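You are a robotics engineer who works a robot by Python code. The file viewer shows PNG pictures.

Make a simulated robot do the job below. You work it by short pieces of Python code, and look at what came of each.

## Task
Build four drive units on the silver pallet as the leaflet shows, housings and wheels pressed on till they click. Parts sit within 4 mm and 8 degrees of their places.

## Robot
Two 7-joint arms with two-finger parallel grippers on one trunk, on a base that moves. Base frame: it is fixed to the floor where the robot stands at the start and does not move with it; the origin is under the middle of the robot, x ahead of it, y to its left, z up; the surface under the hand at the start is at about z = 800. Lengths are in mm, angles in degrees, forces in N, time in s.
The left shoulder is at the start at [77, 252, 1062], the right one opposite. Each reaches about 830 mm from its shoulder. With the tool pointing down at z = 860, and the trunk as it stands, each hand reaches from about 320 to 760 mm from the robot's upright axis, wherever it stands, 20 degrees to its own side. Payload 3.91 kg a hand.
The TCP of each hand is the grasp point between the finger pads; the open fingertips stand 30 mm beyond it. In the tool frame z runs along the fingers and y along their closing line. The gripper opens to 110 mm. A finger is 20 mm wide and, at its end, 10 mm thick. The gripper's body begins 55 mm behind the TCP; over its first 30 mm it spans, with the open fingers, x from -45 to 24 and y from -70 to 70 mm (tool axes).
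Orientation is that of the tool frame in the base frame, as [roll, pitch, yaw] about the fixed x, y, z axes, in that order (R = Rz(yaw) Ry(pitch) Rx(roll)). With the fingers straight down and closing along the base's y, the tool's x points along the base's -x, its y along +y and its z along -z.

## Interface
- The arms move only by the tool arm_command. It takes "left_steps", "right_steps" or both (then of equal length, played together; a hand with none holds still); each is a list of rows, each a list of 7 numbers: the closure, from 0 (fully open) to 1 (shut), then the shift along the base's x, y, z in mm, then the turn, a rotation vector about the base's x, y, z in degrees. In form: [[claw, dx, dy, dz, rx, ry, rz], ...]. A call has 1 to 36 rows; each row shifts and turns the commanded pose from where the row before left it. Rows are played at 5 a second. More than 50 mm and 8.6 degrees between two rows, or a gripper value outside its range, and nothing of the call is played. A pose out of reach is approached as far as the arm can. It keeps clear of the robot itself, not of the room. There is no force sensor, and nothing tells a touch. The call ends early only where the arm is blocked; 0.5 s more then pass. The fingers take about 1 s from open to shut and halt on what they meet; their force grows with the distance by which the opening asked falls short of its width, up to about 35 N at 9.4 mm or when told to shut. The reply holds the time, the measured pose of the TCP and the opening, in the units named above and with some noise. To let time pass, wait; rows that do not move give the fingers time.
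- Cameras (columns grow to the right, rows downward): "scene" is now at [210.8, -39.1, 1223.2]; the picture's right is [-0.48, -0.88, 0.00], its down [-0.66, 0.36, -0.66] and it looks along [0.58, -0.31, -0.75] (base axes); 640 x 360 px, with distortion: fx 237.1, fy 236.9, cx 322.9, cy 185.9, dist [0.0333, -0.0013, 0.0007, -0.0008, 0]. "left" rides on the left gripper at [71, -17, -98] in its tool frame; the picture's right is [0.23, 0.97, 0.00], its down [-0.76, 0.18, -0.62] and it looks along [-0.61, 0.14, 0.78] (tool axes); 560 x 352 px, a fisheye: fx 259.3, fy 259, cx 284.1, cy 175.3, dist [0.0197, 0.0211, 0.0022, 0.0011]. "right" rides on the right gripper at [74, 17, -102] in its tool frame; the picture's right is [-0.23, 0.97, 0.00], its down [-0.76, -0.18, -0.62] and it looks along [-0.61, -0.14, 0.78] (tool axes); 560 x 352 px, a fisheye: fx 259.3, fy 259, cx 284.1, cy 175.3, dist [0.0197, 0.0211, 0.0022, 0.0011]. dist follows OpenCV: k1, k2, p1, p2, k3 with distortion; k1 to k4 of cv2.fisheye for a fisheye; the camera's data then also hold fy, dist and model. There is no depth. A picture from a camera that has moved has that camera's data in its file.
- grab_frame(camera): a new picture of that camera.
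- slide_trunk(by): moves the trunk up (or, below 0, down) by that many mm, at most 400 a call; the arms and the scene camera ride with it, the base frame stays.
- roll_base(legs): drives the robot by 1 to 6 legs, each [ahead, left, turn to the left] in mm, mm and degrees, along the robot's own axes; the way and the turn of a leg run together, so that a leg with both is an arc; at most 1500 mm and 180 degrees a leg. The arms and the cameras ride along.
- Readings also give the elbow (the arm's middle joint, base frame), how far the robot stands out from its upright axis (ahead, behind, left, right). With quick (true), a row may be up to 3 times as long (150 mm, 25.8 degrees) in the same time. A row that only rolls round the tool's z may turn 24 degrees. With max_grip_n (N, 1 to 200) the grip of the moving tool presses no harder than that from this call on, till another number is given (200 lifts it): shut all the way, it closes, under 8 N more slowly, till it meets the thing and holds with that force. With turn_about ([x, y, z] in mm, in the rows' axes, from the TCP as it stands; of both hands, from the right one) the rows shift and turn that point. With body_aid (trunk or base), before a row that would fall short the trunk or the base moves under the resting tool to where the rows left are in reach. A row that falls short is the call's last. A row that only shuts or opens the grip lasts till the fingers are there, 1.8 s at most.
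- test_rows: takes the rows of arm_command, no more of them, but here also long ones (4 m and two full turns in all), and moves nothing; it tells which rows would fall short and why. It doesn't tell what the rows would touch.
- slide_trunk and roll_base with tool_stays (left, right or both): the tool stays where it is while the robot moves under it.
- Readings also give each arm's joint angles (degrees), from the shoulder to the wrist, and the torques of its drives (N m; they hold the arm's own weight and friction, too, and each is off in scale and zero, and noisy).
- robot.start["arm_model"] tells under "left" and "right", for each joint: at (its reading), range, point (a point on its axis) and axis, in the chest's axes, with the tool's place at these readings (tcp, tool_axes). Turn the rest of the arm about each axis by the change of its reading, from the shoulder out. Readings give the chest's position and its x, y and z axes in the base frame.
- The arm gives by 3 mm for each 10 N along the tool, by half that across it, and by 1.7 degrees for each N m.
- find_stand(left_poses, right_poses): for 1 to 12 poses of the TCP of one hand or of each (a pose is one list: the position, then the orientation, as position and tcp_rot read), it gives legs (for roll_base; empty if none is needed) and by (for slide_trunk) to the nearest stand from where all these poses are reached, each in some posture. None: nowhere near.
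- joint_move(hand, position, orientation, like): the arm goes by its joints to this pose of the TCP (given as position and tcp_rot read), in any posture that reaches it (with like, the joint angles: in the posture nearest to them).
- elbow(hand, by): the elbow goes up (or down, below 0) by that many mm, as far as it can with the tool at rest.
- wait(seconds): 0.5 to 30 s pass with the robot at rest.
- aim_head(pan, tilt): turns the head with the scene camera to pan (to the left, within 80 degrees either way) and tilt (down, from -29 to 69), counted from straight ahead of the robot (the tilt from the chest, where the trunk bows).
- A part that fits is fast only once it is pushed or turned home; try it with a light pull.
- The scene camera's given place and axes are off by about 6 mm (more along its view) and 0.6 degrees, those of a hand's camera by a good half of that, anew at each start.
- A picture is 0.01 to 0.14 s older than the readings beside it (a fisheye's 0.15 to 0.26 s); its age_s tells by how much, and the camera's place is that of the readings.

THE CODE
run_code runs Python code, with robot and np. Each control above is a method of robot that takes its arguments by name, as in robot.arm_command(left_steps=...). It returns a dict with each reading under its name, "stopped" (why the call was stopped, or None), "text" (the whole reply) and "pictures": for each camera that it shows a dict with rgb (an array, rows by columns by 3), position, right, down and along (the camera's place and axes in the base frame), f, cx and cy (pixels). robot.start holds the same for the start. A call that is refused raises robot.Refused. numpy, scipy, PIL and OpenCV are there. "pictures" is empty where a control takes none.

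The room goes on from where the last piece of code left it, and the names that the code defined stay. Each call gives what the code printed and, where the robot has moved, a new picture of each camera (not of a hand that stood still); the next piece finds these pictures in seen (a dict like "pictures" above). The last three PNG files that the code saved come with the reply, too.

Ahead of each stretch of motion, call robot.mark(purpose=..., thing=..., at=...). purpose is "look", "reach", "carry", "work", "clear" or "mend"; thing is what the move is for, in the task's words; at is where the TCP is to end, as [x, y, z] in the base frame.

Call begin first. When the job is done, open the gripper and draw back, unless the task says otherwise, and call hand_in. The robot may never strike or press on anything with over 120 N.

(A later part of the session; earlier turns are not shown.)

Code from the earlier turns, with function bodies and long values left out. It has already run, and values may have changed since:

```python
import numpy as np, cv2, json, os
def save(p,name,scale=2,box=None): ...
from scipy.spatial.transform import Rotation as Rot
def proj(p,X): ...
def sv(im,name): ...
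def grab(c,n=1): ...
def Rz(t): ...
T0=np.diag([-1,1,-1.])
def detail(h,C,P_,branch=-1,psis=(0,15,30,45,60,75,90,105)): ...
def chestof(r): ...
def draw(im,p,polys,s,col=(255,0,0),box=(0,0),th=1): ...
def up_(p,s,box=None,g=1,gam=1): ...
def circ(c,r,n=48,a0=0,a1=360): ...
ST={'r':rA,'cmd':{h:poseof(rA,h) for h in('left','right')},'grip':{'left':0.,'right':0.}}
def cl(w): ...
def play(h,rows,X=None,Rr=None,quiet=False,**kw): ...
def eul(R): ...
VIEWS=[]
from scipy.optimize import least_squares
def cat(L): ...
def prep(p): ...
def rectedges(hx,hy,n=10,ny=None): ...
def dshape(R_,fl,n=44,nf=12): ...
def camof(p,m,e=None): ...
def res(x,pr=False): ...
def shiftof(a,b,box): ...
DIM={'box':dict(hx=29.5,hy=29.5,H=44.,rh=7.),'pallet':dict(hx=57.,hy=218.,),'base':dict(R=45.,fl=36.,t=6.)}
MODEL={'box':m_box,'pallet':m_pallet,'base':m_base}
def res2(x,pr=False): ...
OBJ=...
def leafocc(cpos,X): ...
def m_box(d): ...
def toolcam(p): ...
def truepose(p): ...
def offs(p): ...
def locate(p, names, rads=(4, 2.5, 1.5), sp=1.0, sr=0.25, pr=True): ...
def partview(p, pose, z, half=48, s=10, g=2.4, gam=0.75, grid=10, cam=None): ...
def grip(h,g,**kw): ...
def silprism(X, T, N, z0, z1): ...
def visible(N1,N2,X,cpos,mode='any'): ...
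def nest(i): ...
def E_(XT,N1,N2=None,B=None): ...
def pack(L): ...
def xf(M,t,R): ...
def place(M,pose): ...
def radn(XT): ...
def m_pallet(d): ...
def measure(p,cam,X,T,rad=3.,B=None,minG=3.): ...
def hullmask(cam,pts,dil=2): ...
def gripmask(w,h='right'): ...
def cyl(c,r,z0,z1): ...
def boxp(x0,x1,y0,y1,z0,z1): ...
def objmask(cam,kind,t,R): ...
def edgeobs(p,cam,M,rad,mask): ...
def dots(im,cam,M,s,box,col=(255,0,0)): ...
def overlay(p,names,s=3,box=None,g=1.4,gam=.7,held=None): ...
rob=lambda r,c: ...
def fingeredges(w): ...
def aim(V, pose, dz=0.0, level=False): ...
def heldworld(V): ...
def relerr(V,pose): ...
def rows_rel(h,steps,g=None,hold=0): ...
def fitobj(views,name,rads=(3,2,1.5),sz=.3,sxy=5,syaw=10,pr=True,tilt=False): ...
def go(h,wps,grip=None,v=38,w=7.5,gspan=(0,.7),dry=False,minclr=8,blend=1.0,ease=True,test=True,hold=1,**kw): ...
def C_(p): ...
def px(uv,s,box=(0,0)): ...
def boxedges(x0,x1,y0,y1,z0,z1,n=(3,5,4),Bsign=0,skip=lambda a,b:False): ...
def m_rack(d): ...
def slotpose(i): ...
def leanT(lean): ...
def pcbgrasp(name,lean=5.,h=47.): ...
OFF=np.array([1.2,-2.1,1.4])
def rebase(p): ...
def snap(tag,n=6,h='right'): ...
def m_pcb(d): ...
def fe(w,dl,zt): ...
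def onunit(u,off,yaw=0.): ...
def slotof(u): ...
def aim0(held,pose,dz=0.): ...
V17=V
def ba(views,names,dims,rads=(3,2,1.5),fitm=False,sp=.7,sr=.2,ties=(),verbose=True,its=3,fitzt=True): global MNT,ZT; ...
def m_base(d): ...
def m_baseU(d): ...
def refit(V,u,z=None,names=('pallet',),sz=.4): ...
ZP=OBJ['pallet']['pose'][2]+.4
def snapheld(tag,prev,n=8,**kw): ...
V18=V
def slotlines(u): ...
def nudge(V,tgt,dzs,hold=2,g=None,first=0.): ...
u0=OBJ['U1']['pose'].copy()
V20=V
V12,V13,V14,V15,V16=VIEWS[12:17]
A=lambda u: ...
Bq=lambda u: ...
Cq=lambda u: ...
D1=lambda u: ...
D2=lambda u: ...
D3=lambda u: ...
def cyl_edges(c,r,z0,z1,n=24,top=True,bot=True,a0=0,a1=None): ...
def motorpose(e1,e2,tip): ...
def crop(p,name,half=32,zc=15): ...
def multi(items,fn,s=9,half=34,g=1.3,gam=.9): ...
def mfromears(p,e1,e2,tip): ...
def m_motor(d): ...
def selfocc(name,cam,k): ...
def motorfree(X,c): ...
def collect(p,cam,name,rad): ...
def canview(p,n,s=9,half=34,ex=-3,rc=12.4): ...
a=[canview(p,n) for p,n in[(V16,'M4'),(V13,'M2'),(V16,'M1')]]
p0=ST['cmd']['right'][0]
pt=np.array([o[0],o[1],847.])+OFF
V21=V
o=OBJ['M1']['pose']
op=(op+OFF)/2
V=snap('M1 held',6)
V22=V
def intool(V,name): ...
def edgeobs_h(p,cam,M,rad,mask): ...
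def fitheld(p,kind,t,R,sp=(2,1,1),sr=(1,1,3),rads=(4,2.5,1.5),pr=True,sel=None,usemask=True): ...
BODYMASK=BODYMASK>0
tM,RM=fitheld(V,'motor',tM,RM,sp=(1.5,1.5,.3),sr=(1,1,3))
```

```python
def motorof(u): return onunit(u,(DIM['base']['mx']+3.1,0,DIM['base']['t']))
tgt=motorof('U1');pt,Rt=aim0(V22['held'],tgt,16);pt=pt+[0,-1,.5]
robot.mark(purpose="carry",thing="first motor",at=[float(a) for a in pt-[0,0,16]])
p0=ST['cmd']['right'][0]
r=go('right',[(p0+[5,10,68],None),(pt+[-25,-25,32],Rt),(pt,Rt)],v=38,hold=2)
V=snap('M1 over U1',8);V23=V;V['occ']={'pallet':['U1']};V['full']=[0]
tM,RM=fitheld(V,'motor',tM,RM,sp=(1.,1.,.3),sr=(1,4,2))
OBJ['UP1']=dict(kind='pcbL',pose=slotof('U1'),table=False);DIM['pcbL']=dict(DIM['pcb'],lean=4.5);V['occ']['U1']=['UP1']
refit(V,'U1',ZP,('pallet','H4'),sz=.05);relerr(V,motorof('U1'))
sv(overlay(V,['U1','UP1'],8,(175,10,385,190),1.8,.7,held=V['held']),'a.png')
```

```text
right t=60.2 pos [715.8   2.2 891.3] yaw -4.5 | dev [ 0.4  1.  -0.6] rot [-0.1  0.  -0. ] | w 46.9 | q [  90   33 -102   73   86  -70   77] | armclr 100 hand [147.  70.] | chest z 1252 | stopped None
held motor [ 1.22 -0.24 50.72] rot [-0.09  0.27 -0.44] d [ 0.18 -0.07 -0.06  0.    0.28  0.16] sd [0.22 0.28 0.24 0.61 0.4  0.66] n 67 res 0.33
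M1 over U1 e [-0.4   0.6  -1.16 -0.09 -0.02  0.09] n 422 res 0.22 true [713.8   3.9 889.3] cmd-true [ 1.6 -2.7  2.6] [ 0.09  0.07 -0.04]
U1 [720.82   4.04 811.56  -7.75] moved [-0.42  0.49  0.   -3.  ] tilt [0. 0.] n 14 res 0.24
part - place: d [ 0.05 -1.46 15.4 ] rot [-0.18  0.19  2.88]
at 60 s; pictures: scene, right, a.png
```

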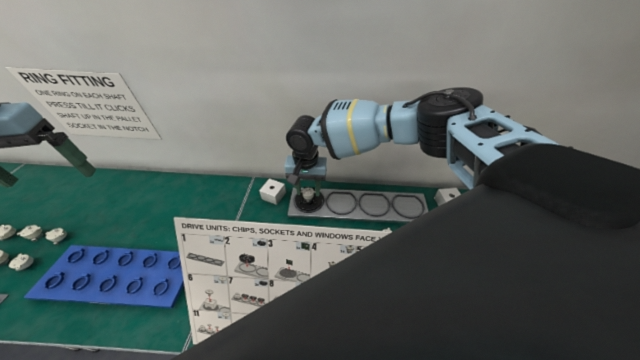

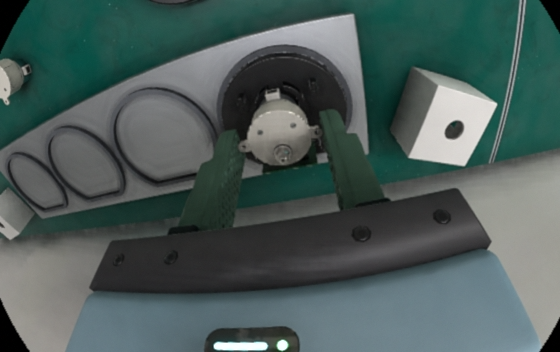

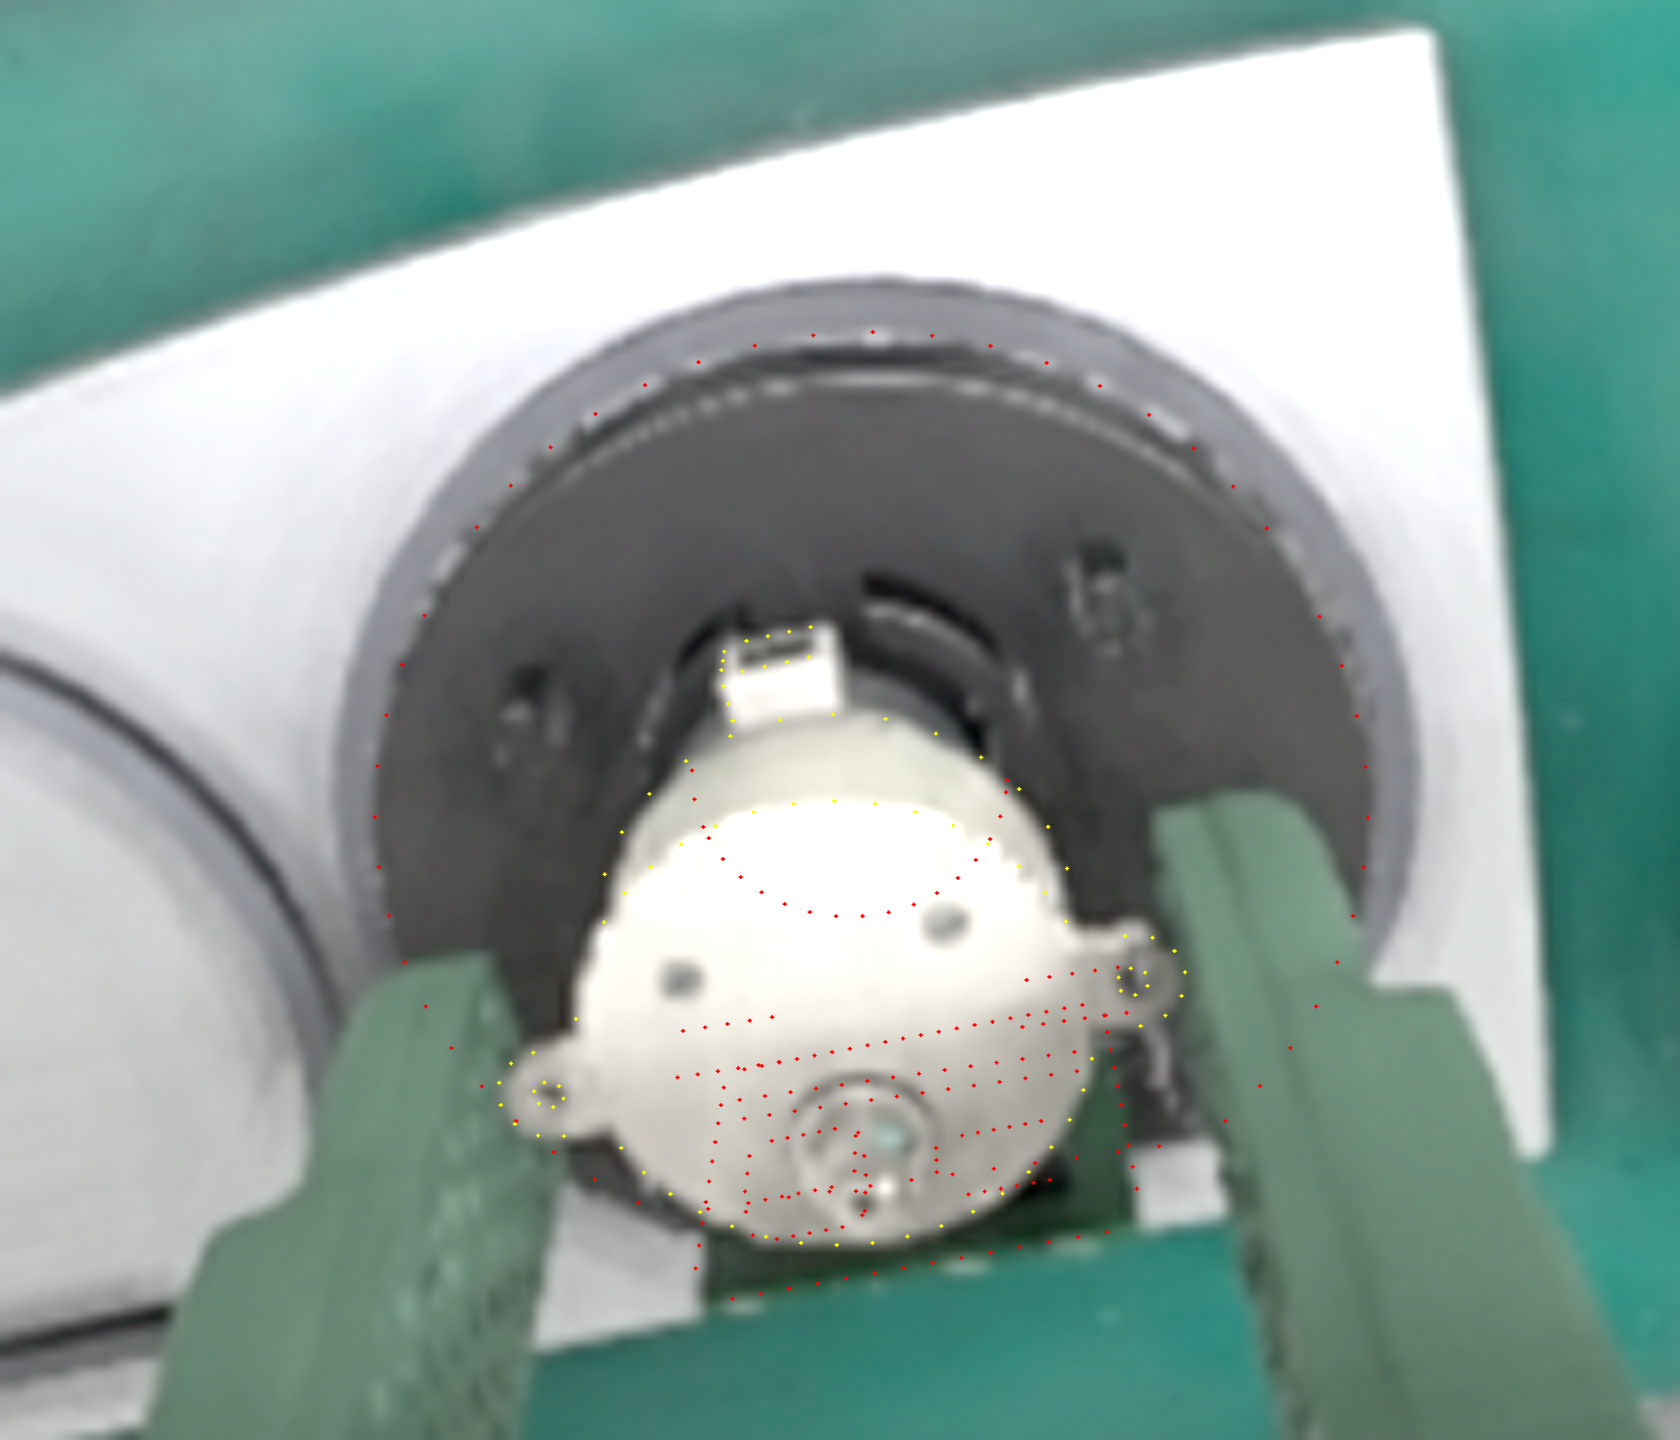

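```python
for p in(V17,V18,V20,VIEWS[11]): locate(p,['pallet','H4'],sp=2,sr=.2,pr=False)
ZP=OBJ['pallet']['pose'][2]+.3
OBJ['U1']['pose']=u0.copy();OBJ['U1']['pose'][2]=ZP;fitobj([V17,V18,V20,VIEWS[11]],'U1',sz=.05,rads=(1.5,1.2))
OBJ['UP1']['pose']=slotof('U1');relerr(V23,motorof('U1'))
def wire(u,kind='base'):
    d=DIM['base'];o=OBJ[u]['pose'];t=d['t'];h=t+d['hf'];R=Rz(np.radians(o[3]));mx=d['mx']
    L=[circ((mx,0,h),d['ri'],40,-160,160),circ((mx,0,h),16,40,-162,162),circ((mx,0,t),16,14,110,162),circ((mx,0,t),16,14,198,250),circ((0,0,t),d['R'],60,37,323)]
    L+=[circ((sx*23.5,sy*24.2,t),2.4,12) for sx in(1,-1) for sy in(1,-1)]
    return [o[:3]+q@R.T for q in L]
def show(V,polys,box,s=10,g=2.2,gam=.75,tool=(),fn='a.png'):
    im=up_(V,s,box,g,gam);im2=im.copy();draw(im2,C_(V),polys,s,box=box);draw(im2,toolcam(V),list(tool),s,(255,255,0),box=box);sv(cv2.addWeighted(im,.45,im2,.55,0),fn)
show(V23,wire('U1'),(210,40,360,140),12,tool=[tM+circ((-3.1,0,0),12.2)@RM.T])
```

```text
U1 [721.33   3.81 811.77  -4.51] moved [0.08 0.26 0.08 0.24] tilt [0. 0.] n 274 res 0.44
part - place: d [-0.54 -0.82 15.18] rot [-0.18  0.19 -0.36]
at 60 s; pictures: a.png
```

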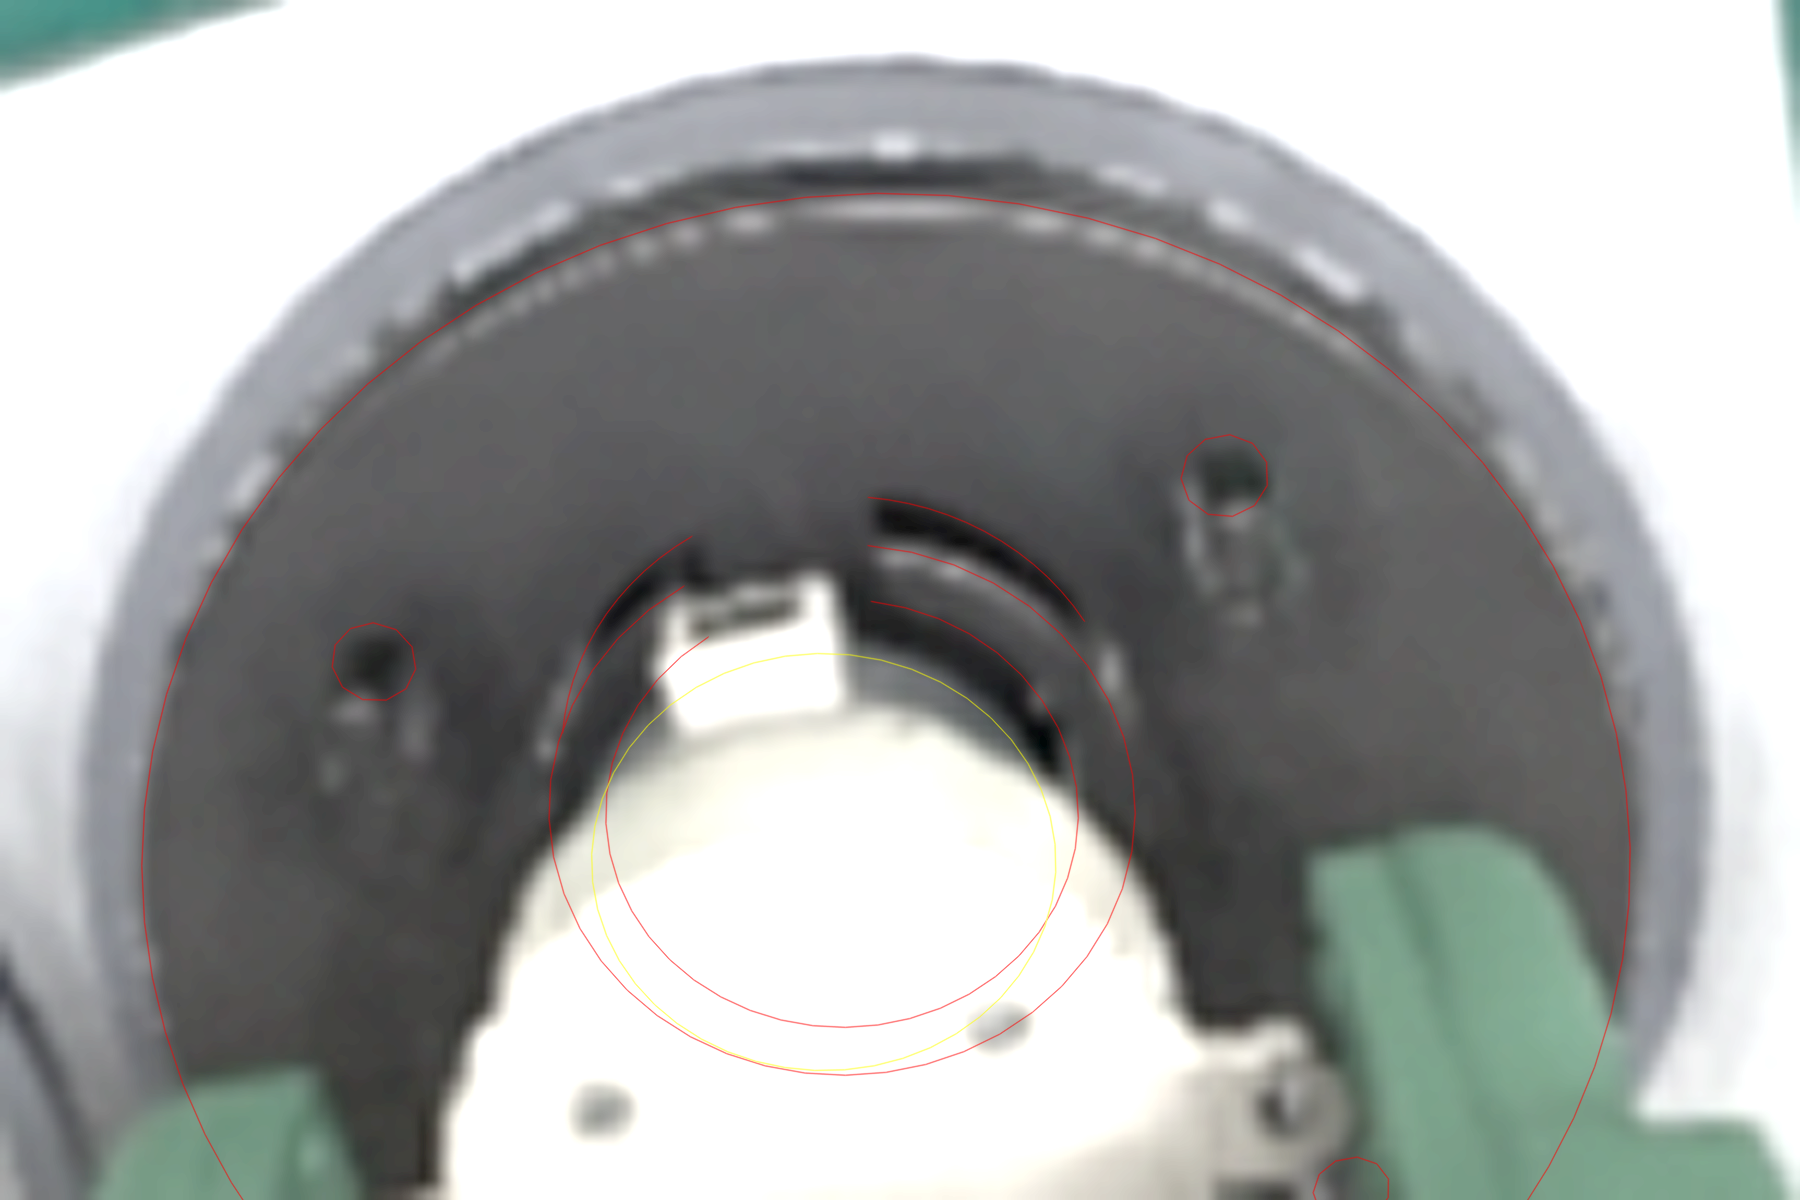

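```python
def motorof(u): return onunit(u,(DIM['base']['mx']+3.25,0,DIM['base']['t']))
r=nudge(V23,motorof('U1'),[-4,-3,-2],first=-2)
V=snapheld('M1 in',V23);V24=V;tM2,RM2=fitheld(V,'motor',tM,RM,sp=(1.,1.,.3),sr=(1,4,2));locate(V,['pallet','H4'],sp=2,sr=.2);relerr(V,motorof('U1'))
show(V,wire('U1'),(210,50,360,150),12)
```

```text
part - place: d [-0.69 -0.82 15.18] rot [-0.18  0.19 -0.36]
right t=61.5 pos [716.1   2.1 879. ] yaw -4.5 | dev [-0.1  0.1 -1.9] rot [-0.1  0.  -0. ] | w 46.9 | q [  88   32 -102   72   86  -70   76] | armclr 95 hand [152.  70.] | chest z 1252 | stopped None
held motor [ 1.14 -0.14 50.78] rot [ 0.11  0.13 -0.13] d [-0.07  0.11  0.06 -0.2  -0.14 -0.31] sd [0.22 0.28 0.24 0.6  0.4  0.67] n 67 res 0.34
M1 in e [-0.2   1.12 -1.75 -0.04 -0.11  0.07] n 403 res 0.22 true [714.8   5.2 877.7] cmd-true [ 1.4 -3.2  3.2] [ 0.04  0.16 -0.02]
part - place: d [0.31 0.7  3.53] rot [ 0.09 -0.03 -0.07]
at 62 s; pictures: scene, right, a.png
```

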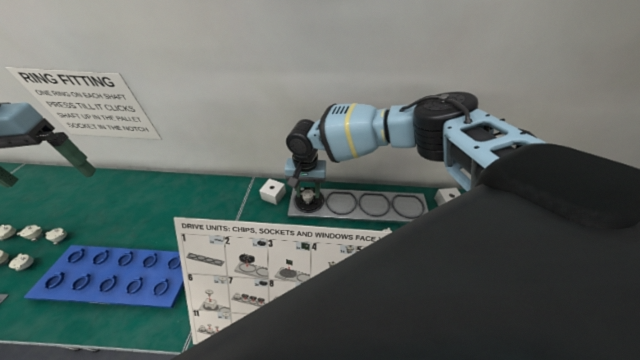

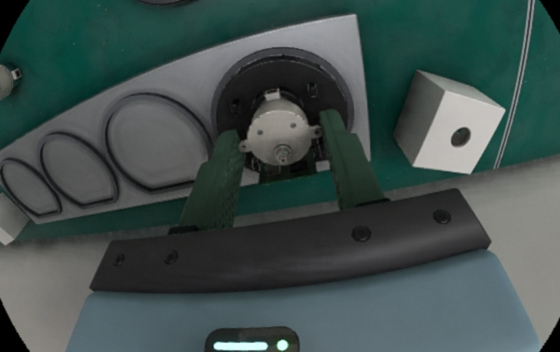

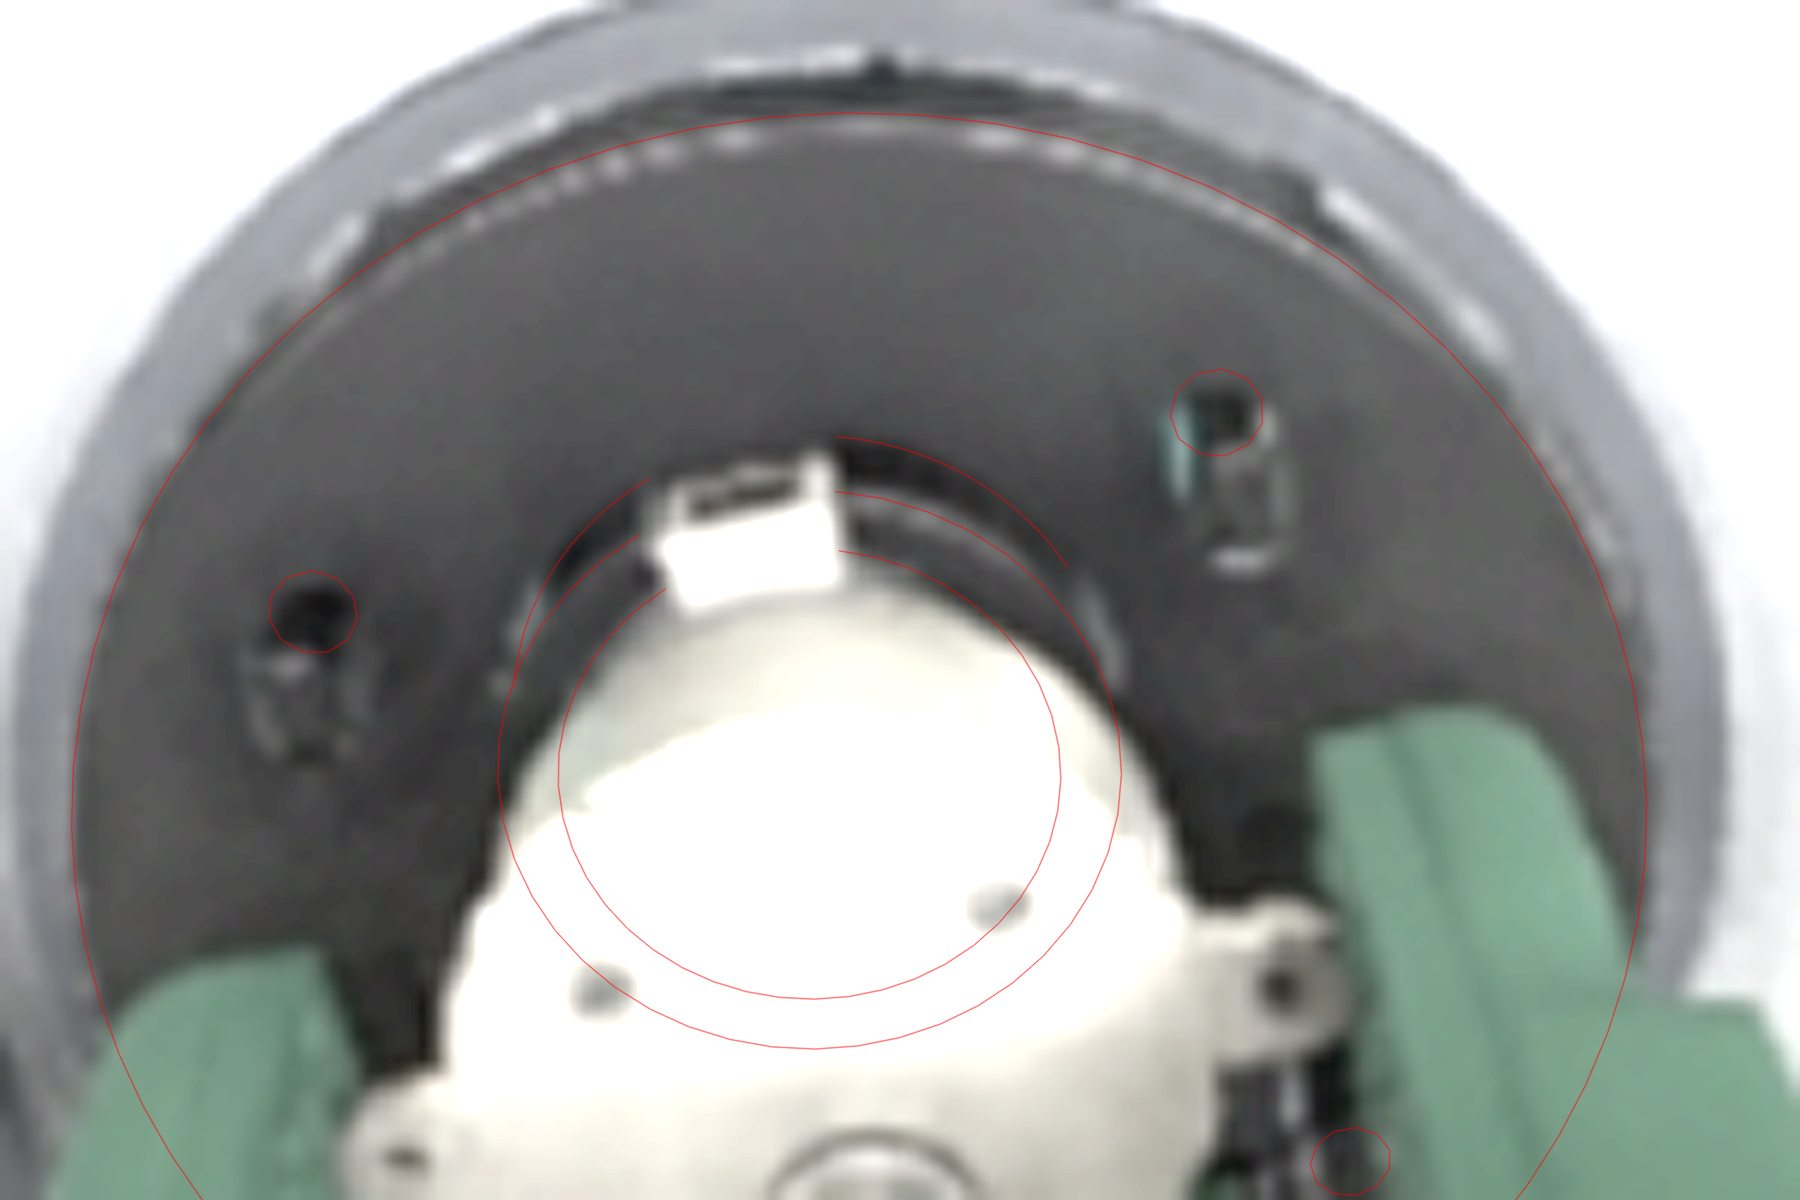

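```python
r=play('right',rows_rel('right',[(0,-.3,-2.5),(0,0,-2.5)],hold=2))
V=snapheld('M1 down',V24);V25=V;locate(V,['pallet','H4'],sp=2,sr=.2);d,_=relerr(V,motorof('U1'))
if abs(d[2])<1.2:
    robot.mark(purpose="clear",thing="first motor",at=[716,2,915])
    r=grip('right',cl(58))
    V=snap('M1 set',6);V26=V;V['occ']={'pallet':['U1']};V['full']=[0];V['e']=V25['e'].copy();locate(V,['pallet','H4'],sp=2,sr=.2)
    OBJ['UM1']=dict(kind='motor',pose=motorof('U1'),table=False);fitobj([V],'UM1',sz=1,tilt=True)
    sv(overlay(V,['UM1','UP1'],8,(175,30,385,200),1.6,.7),'a.png')
```

```text
right t=62.4 pos [716.3   1.7 877.2] yaw -4.5 | dev [0.1 0.  1.3] rot [-0.  -0.1 -0. ] | w 46.9 | q [  88   32 -102   71   86  -69   76] | armclr 94 hand [153.  70.] | chest z 1252 | stopped None
M1 down e [-0.14  1.35  0.28 -0.01 -0.19  0.04] n 398 res 0.20 true [714.9   5.1 874.8] cmd-true [ 1.3 -3.5  1.1] [0.01 0.24 0.01]
part - place: d [0.45 0.67 0.56] rot [ 0.12 -0.11 -0.1 ]
right t=63.2 pos [716.6   3.  874.3] yaw -4.5 | dev [ 0.4  1.3 -1.6] rot [-0.  -0.1 -0. ] | w 57.7 | q [  88   32 -102   71   86  -69   76] | armclr 93 hand [154.  70.] | chest z 1252 | stopped None
M1 set e [-0.14  0.37 -2.05 -0.04 -0.16  0.04] n 387 res 0.23 true [714.9   4.1 872.5] cmd-true [ 1.3 -2.5  3.4] [0.04 0.21 0.01]
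UM1 [714.15   5.07 823.79  -4.15] moved [0.72 0.63 0.36 0.36] tilt [ 0.45 -0.4 ] n 85 res 0.34
at 63 s; pictures: scene, right, a.png
```

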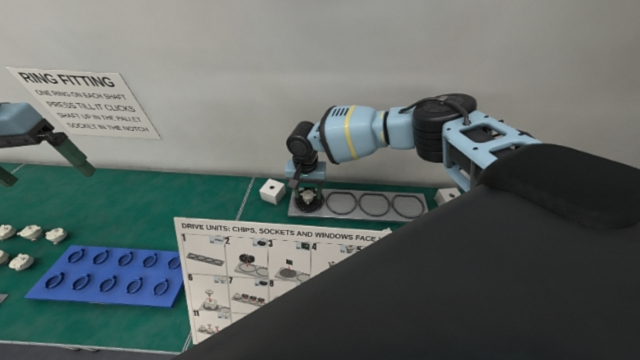

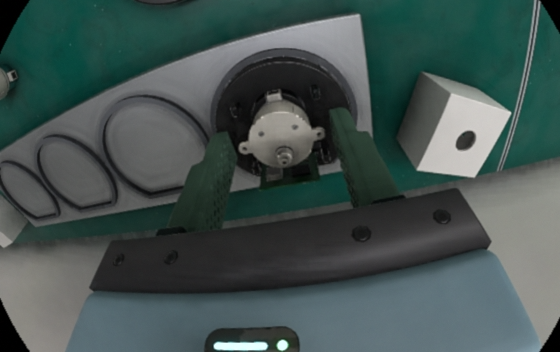

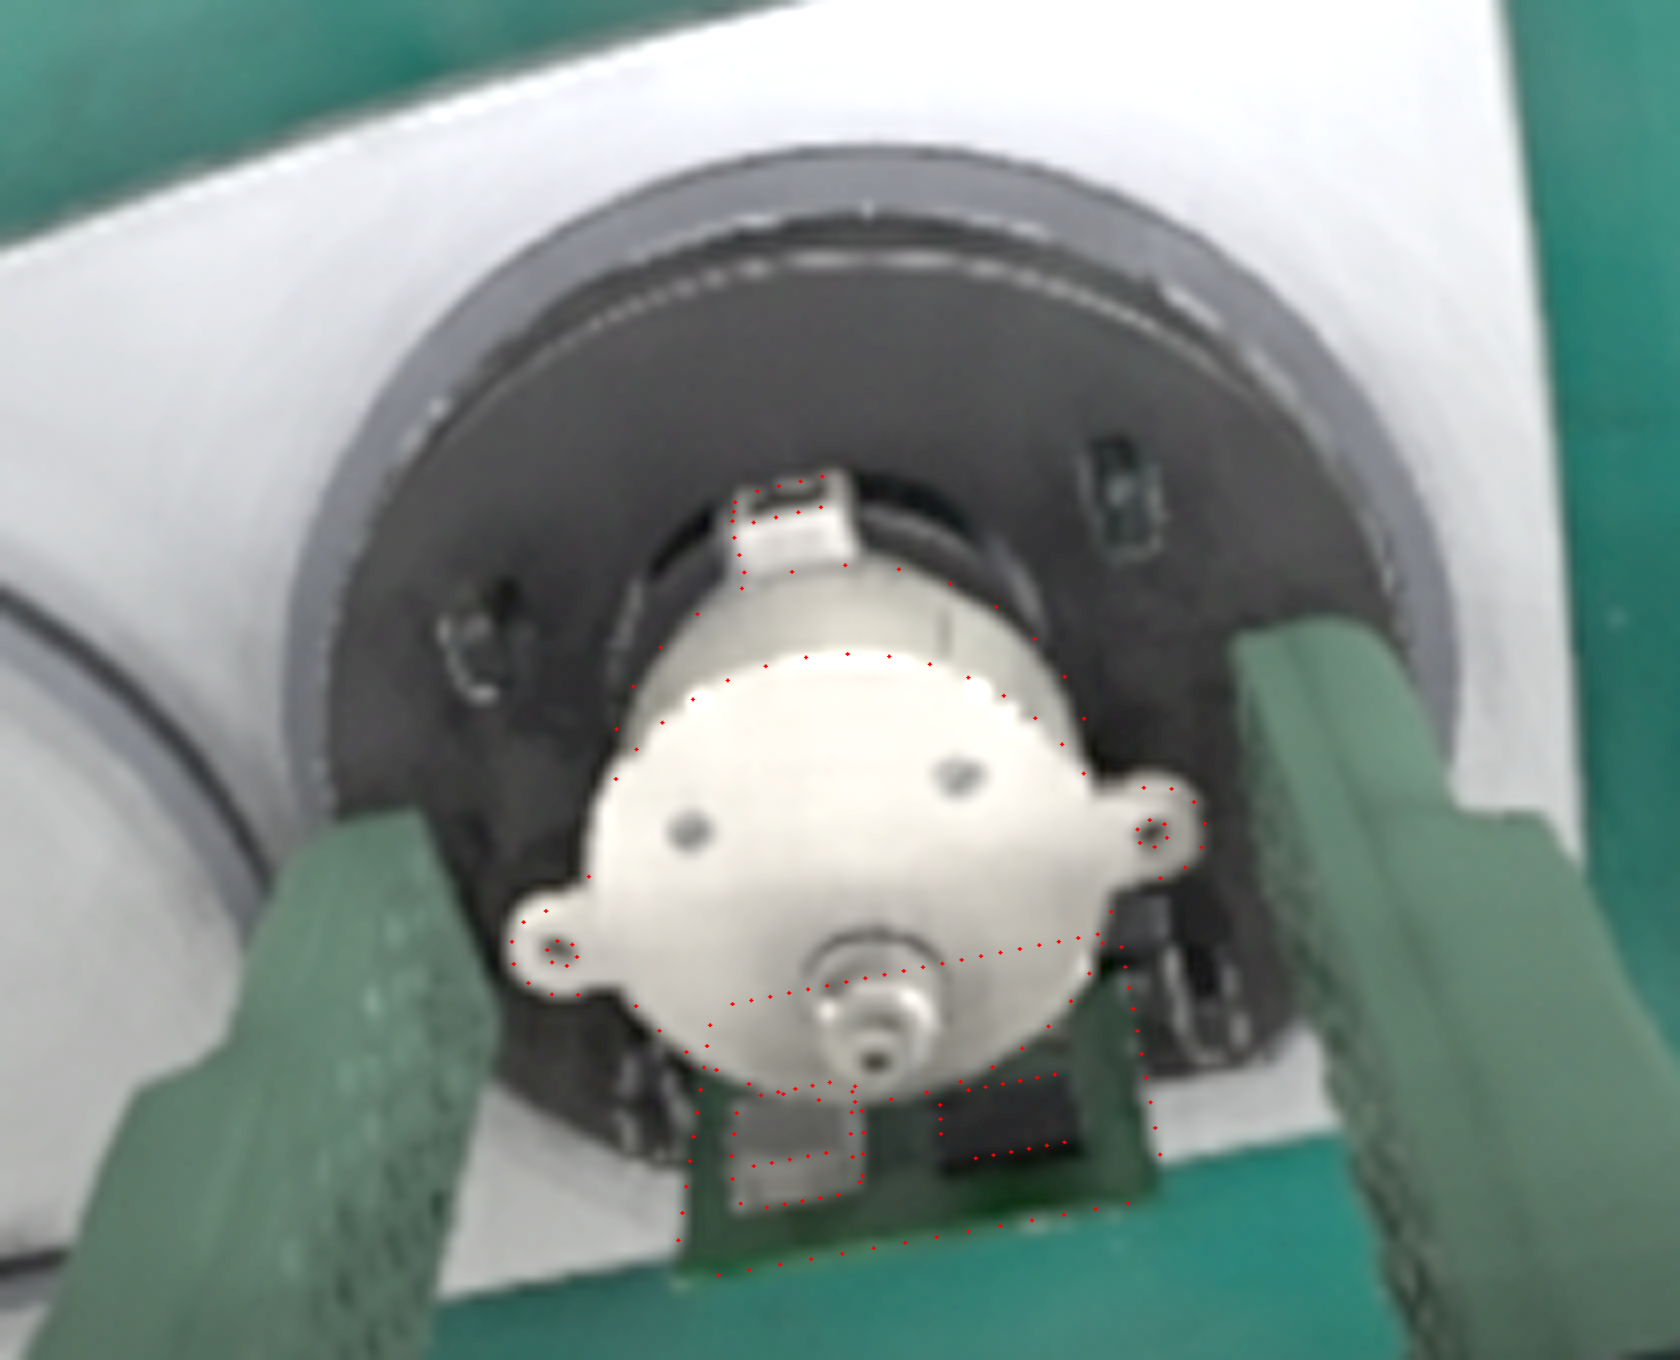

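```python
save(VIEWS[14],'a.png',2);save(VIEWS[21],'b.png',2);save(VIEWS[13],'c.png',2)
import os,glob
print(sorted(glob.glob('*.png')), os.getcwd())
```

```text
['a.png', 'b.png', 'c.png'] /workdir/runs/start0
at 63 s; pictures: a.png, b.png, c.png
```

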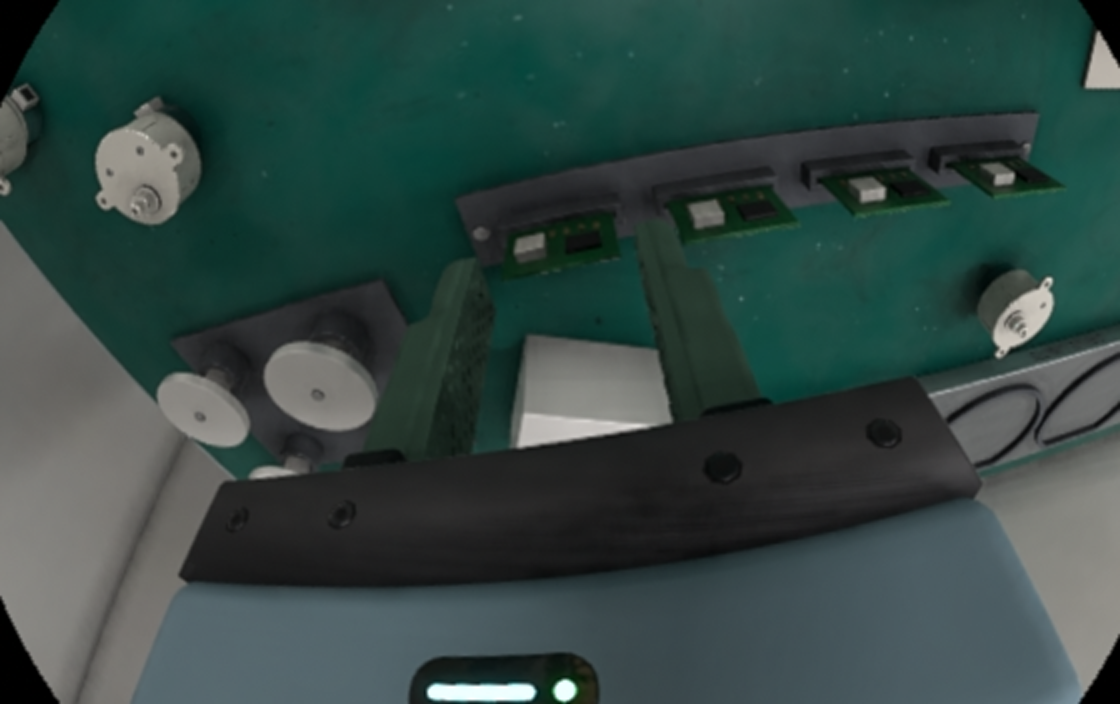

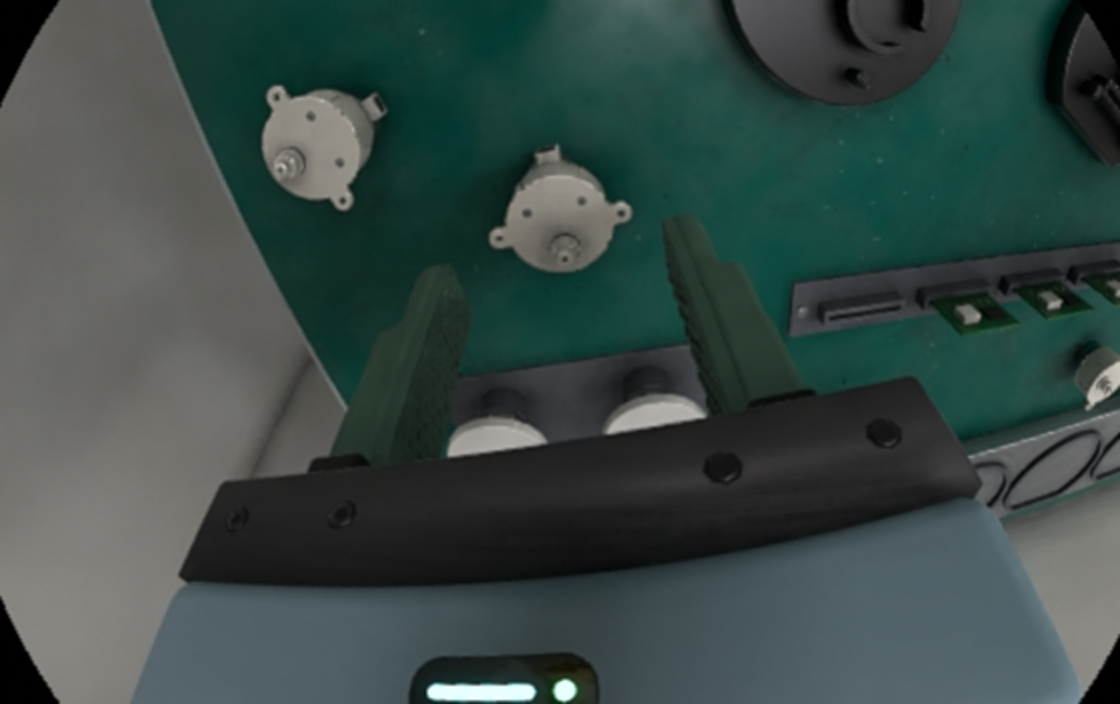

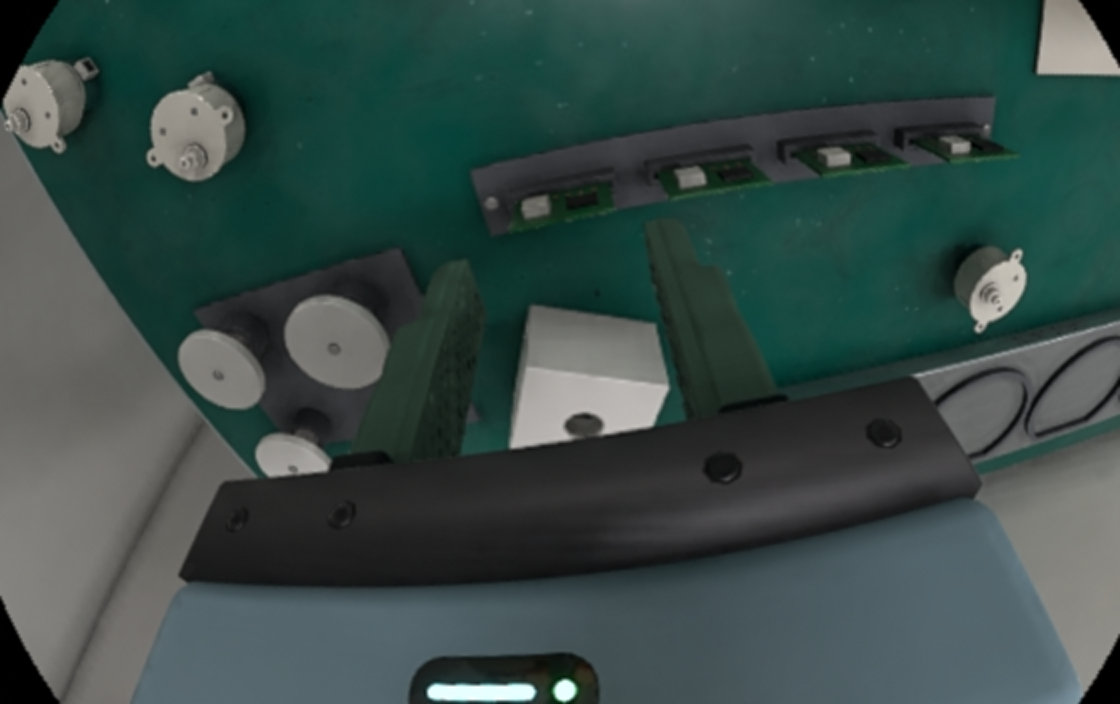

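```python
S=grab('scene',8);save(S,'a.png',2)
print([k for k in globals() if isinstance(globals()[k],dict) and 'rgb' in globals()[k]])
V=VIEWS[6];save(V,'b.png',2)
V=VIEWS[12];save(V,'c.png',2)
```

```text
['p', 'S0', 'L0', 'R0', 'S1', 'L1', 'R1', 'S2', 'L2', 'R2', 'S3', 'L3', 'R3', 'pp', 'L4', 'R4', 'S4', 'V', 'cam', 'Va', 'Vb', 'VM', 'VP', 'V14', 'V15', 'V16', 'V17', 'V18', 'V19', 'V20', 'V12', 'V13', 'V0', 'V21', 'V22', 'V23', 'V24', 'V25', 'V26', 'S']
at 63 s; pictures: a.png, b.png, c.png
```

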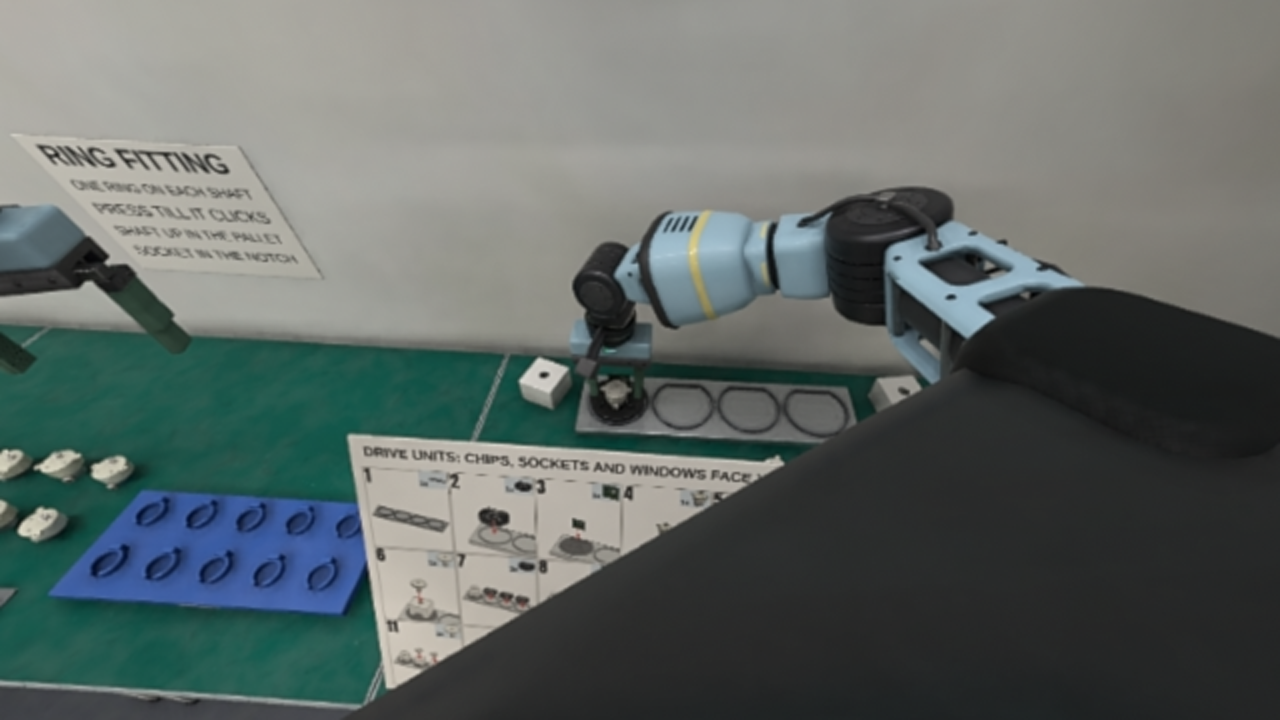

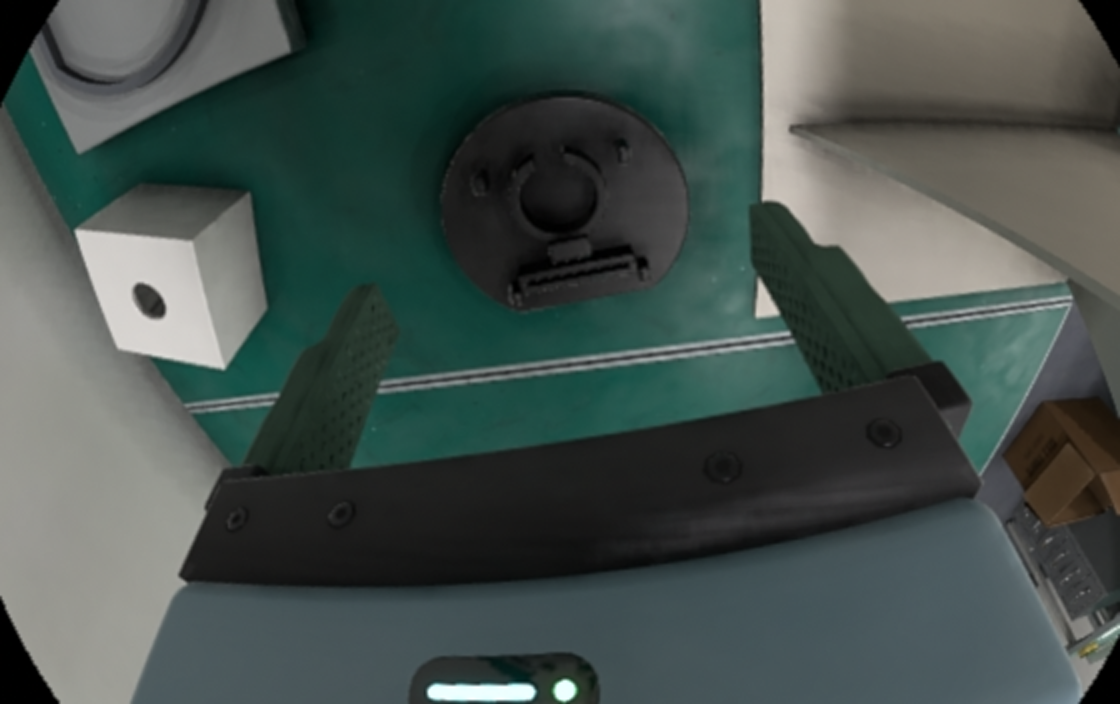

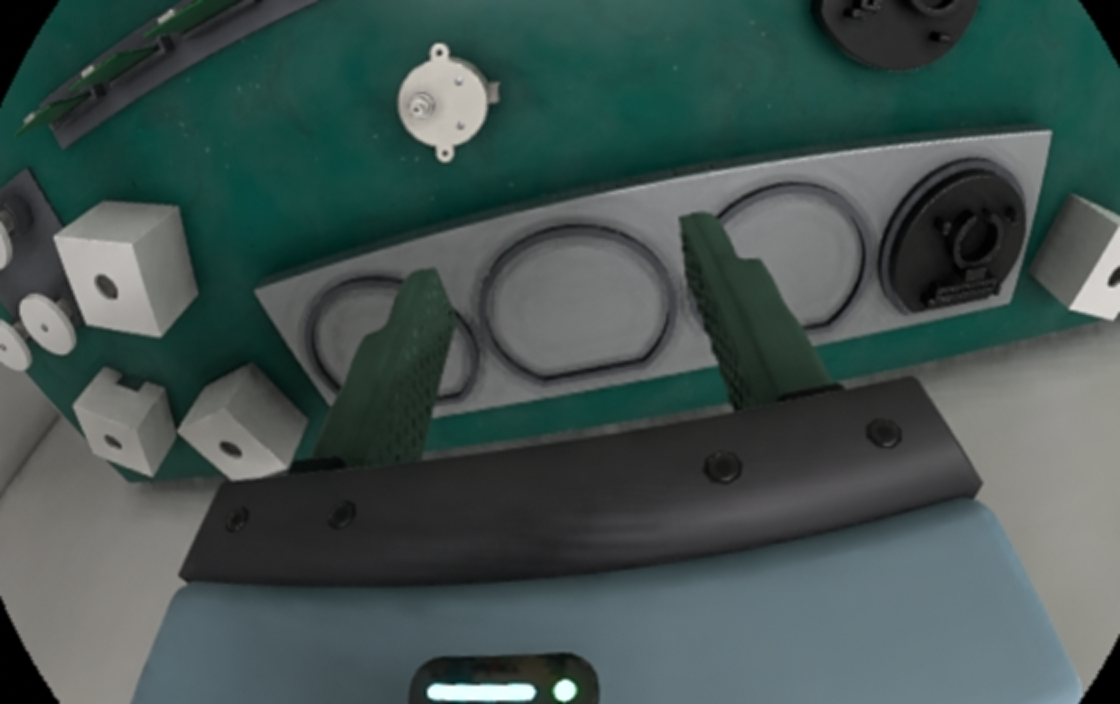

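```python
o=OBJ['H3']['pose'];p0=ST['cmd']['right'][0]
tg=np.array([o[0],o[1],893])+OFF
wps=[(p0+[0,0,45],None),(p0+[-8,-70,62],-8),((690,-470,930),-35),(tg,o[3])]
rows=go('right',wps,grip=cl(80),gspan=(.25,.8),v=42,dry=True)
print(detail('right',chestof(ST['r']),(o[0],o[1],840,o[3])))
```

```text
rows 17 clear leaflet/wall [138.  42.] every row is in reach
15:c197,m11(j5)q7=21 30:c200,m26(j1)q7=34 45:c202,m42(j1)q7=41 60:c202,m28(j1)q7=44 75:c200,m38(j1)q7=45 90:c197,m43(j6)q7=43 105:c190,m34(j6)q7=40
at 63 s; pictures: scene
```

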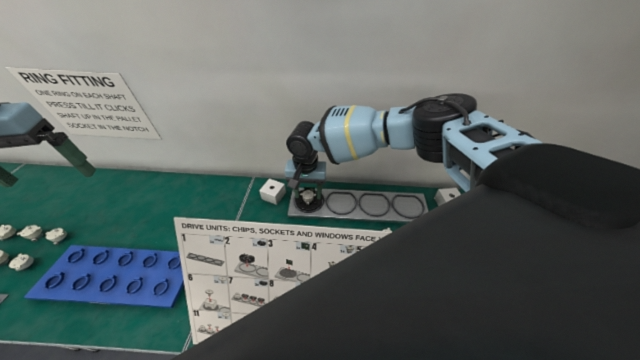

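```python
X=p0+np.cumsum(np.array(rows)[:,1:4],0);print((X-p0)[:4].round(1))
d=(X-p0)
assert np.all(np.hypot(d[:,0],d[:,1])[d[:,2]<25]<1.5)
robot.mark(purpose='reach',thing='first housing',at=[float(a) for a in tg])
r=go('right',wps,grip=cl(80),gspan=(.25,.8),v=42,hold=2)
V27=snap('H3 hover',8);V27['e']=np.zeros(6)
fitobj([V27],'H3',rads=(5,3,2,1.5));fitobj([V27],'H2',rads=(5,3,2,1.5))
sv(overlay(V27,['H3','H2'],2),'a.png')
```

```text
[[ -0.   -0.3   9.7]
 [ -0.9  -8.   35.6]
 [ -4.2 -37.4  53.1]
 [ -7.9 -77.2  60.1]]
Traceback (most recent call last):
  File "code68", line 4, in <module>
    assert np.all(np.hypot(d[:,0],d[:,1])[d[:,2]<25]<1.5)
           ~~~~~~^^^^^^^^^^^^^^^^^^^^^^^^^^^^^^^^^^^^^^^^
AssertionError
at 63 s; pictures: none, as the robot has not moved
```

```python
robot.mark(purpose='reach',thing='first housing',at=[float(a) for a in tg])
r=go('right',wps,grip=cl(80),gspan=(.25,.8),v=42,hold=2)
V27=snap('H3 hover',8);V27['e']=np.zeros(6)
fitobj([V27],'H3',rads=(5,3,2,1.5));fitobj([V27],'H2',rads=(5,3,2,1.5))
sv(overlay(V27,['H3','H2'],2),'a.png')
```

```text
right t=67.1 pos [ 689.5 -565.7  893.7] yaw -38.3 | dev [-0.1  0.5 -0.7] rot [-0.1  0.2  0.1] | w 80.2 | q [  92   97 -113   78   99  -59   46] | armclr 206 hand [324.  42.] | chest z 1251 | stopped None
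H3 [ 688.25 -564.92  796.82  -38.57] moved [-0.13 -0.84  0.33 -0.18] tilt [0. 0.] n 74 res 0.28
H2 [ 721.1  -449.36  796.9     6.04] moved [ 0.64 -0.34  0.41 -0.09] tilt [0. 0.] n 47 res 0.39
at 67 s; pictures: scene, right, a.png
```

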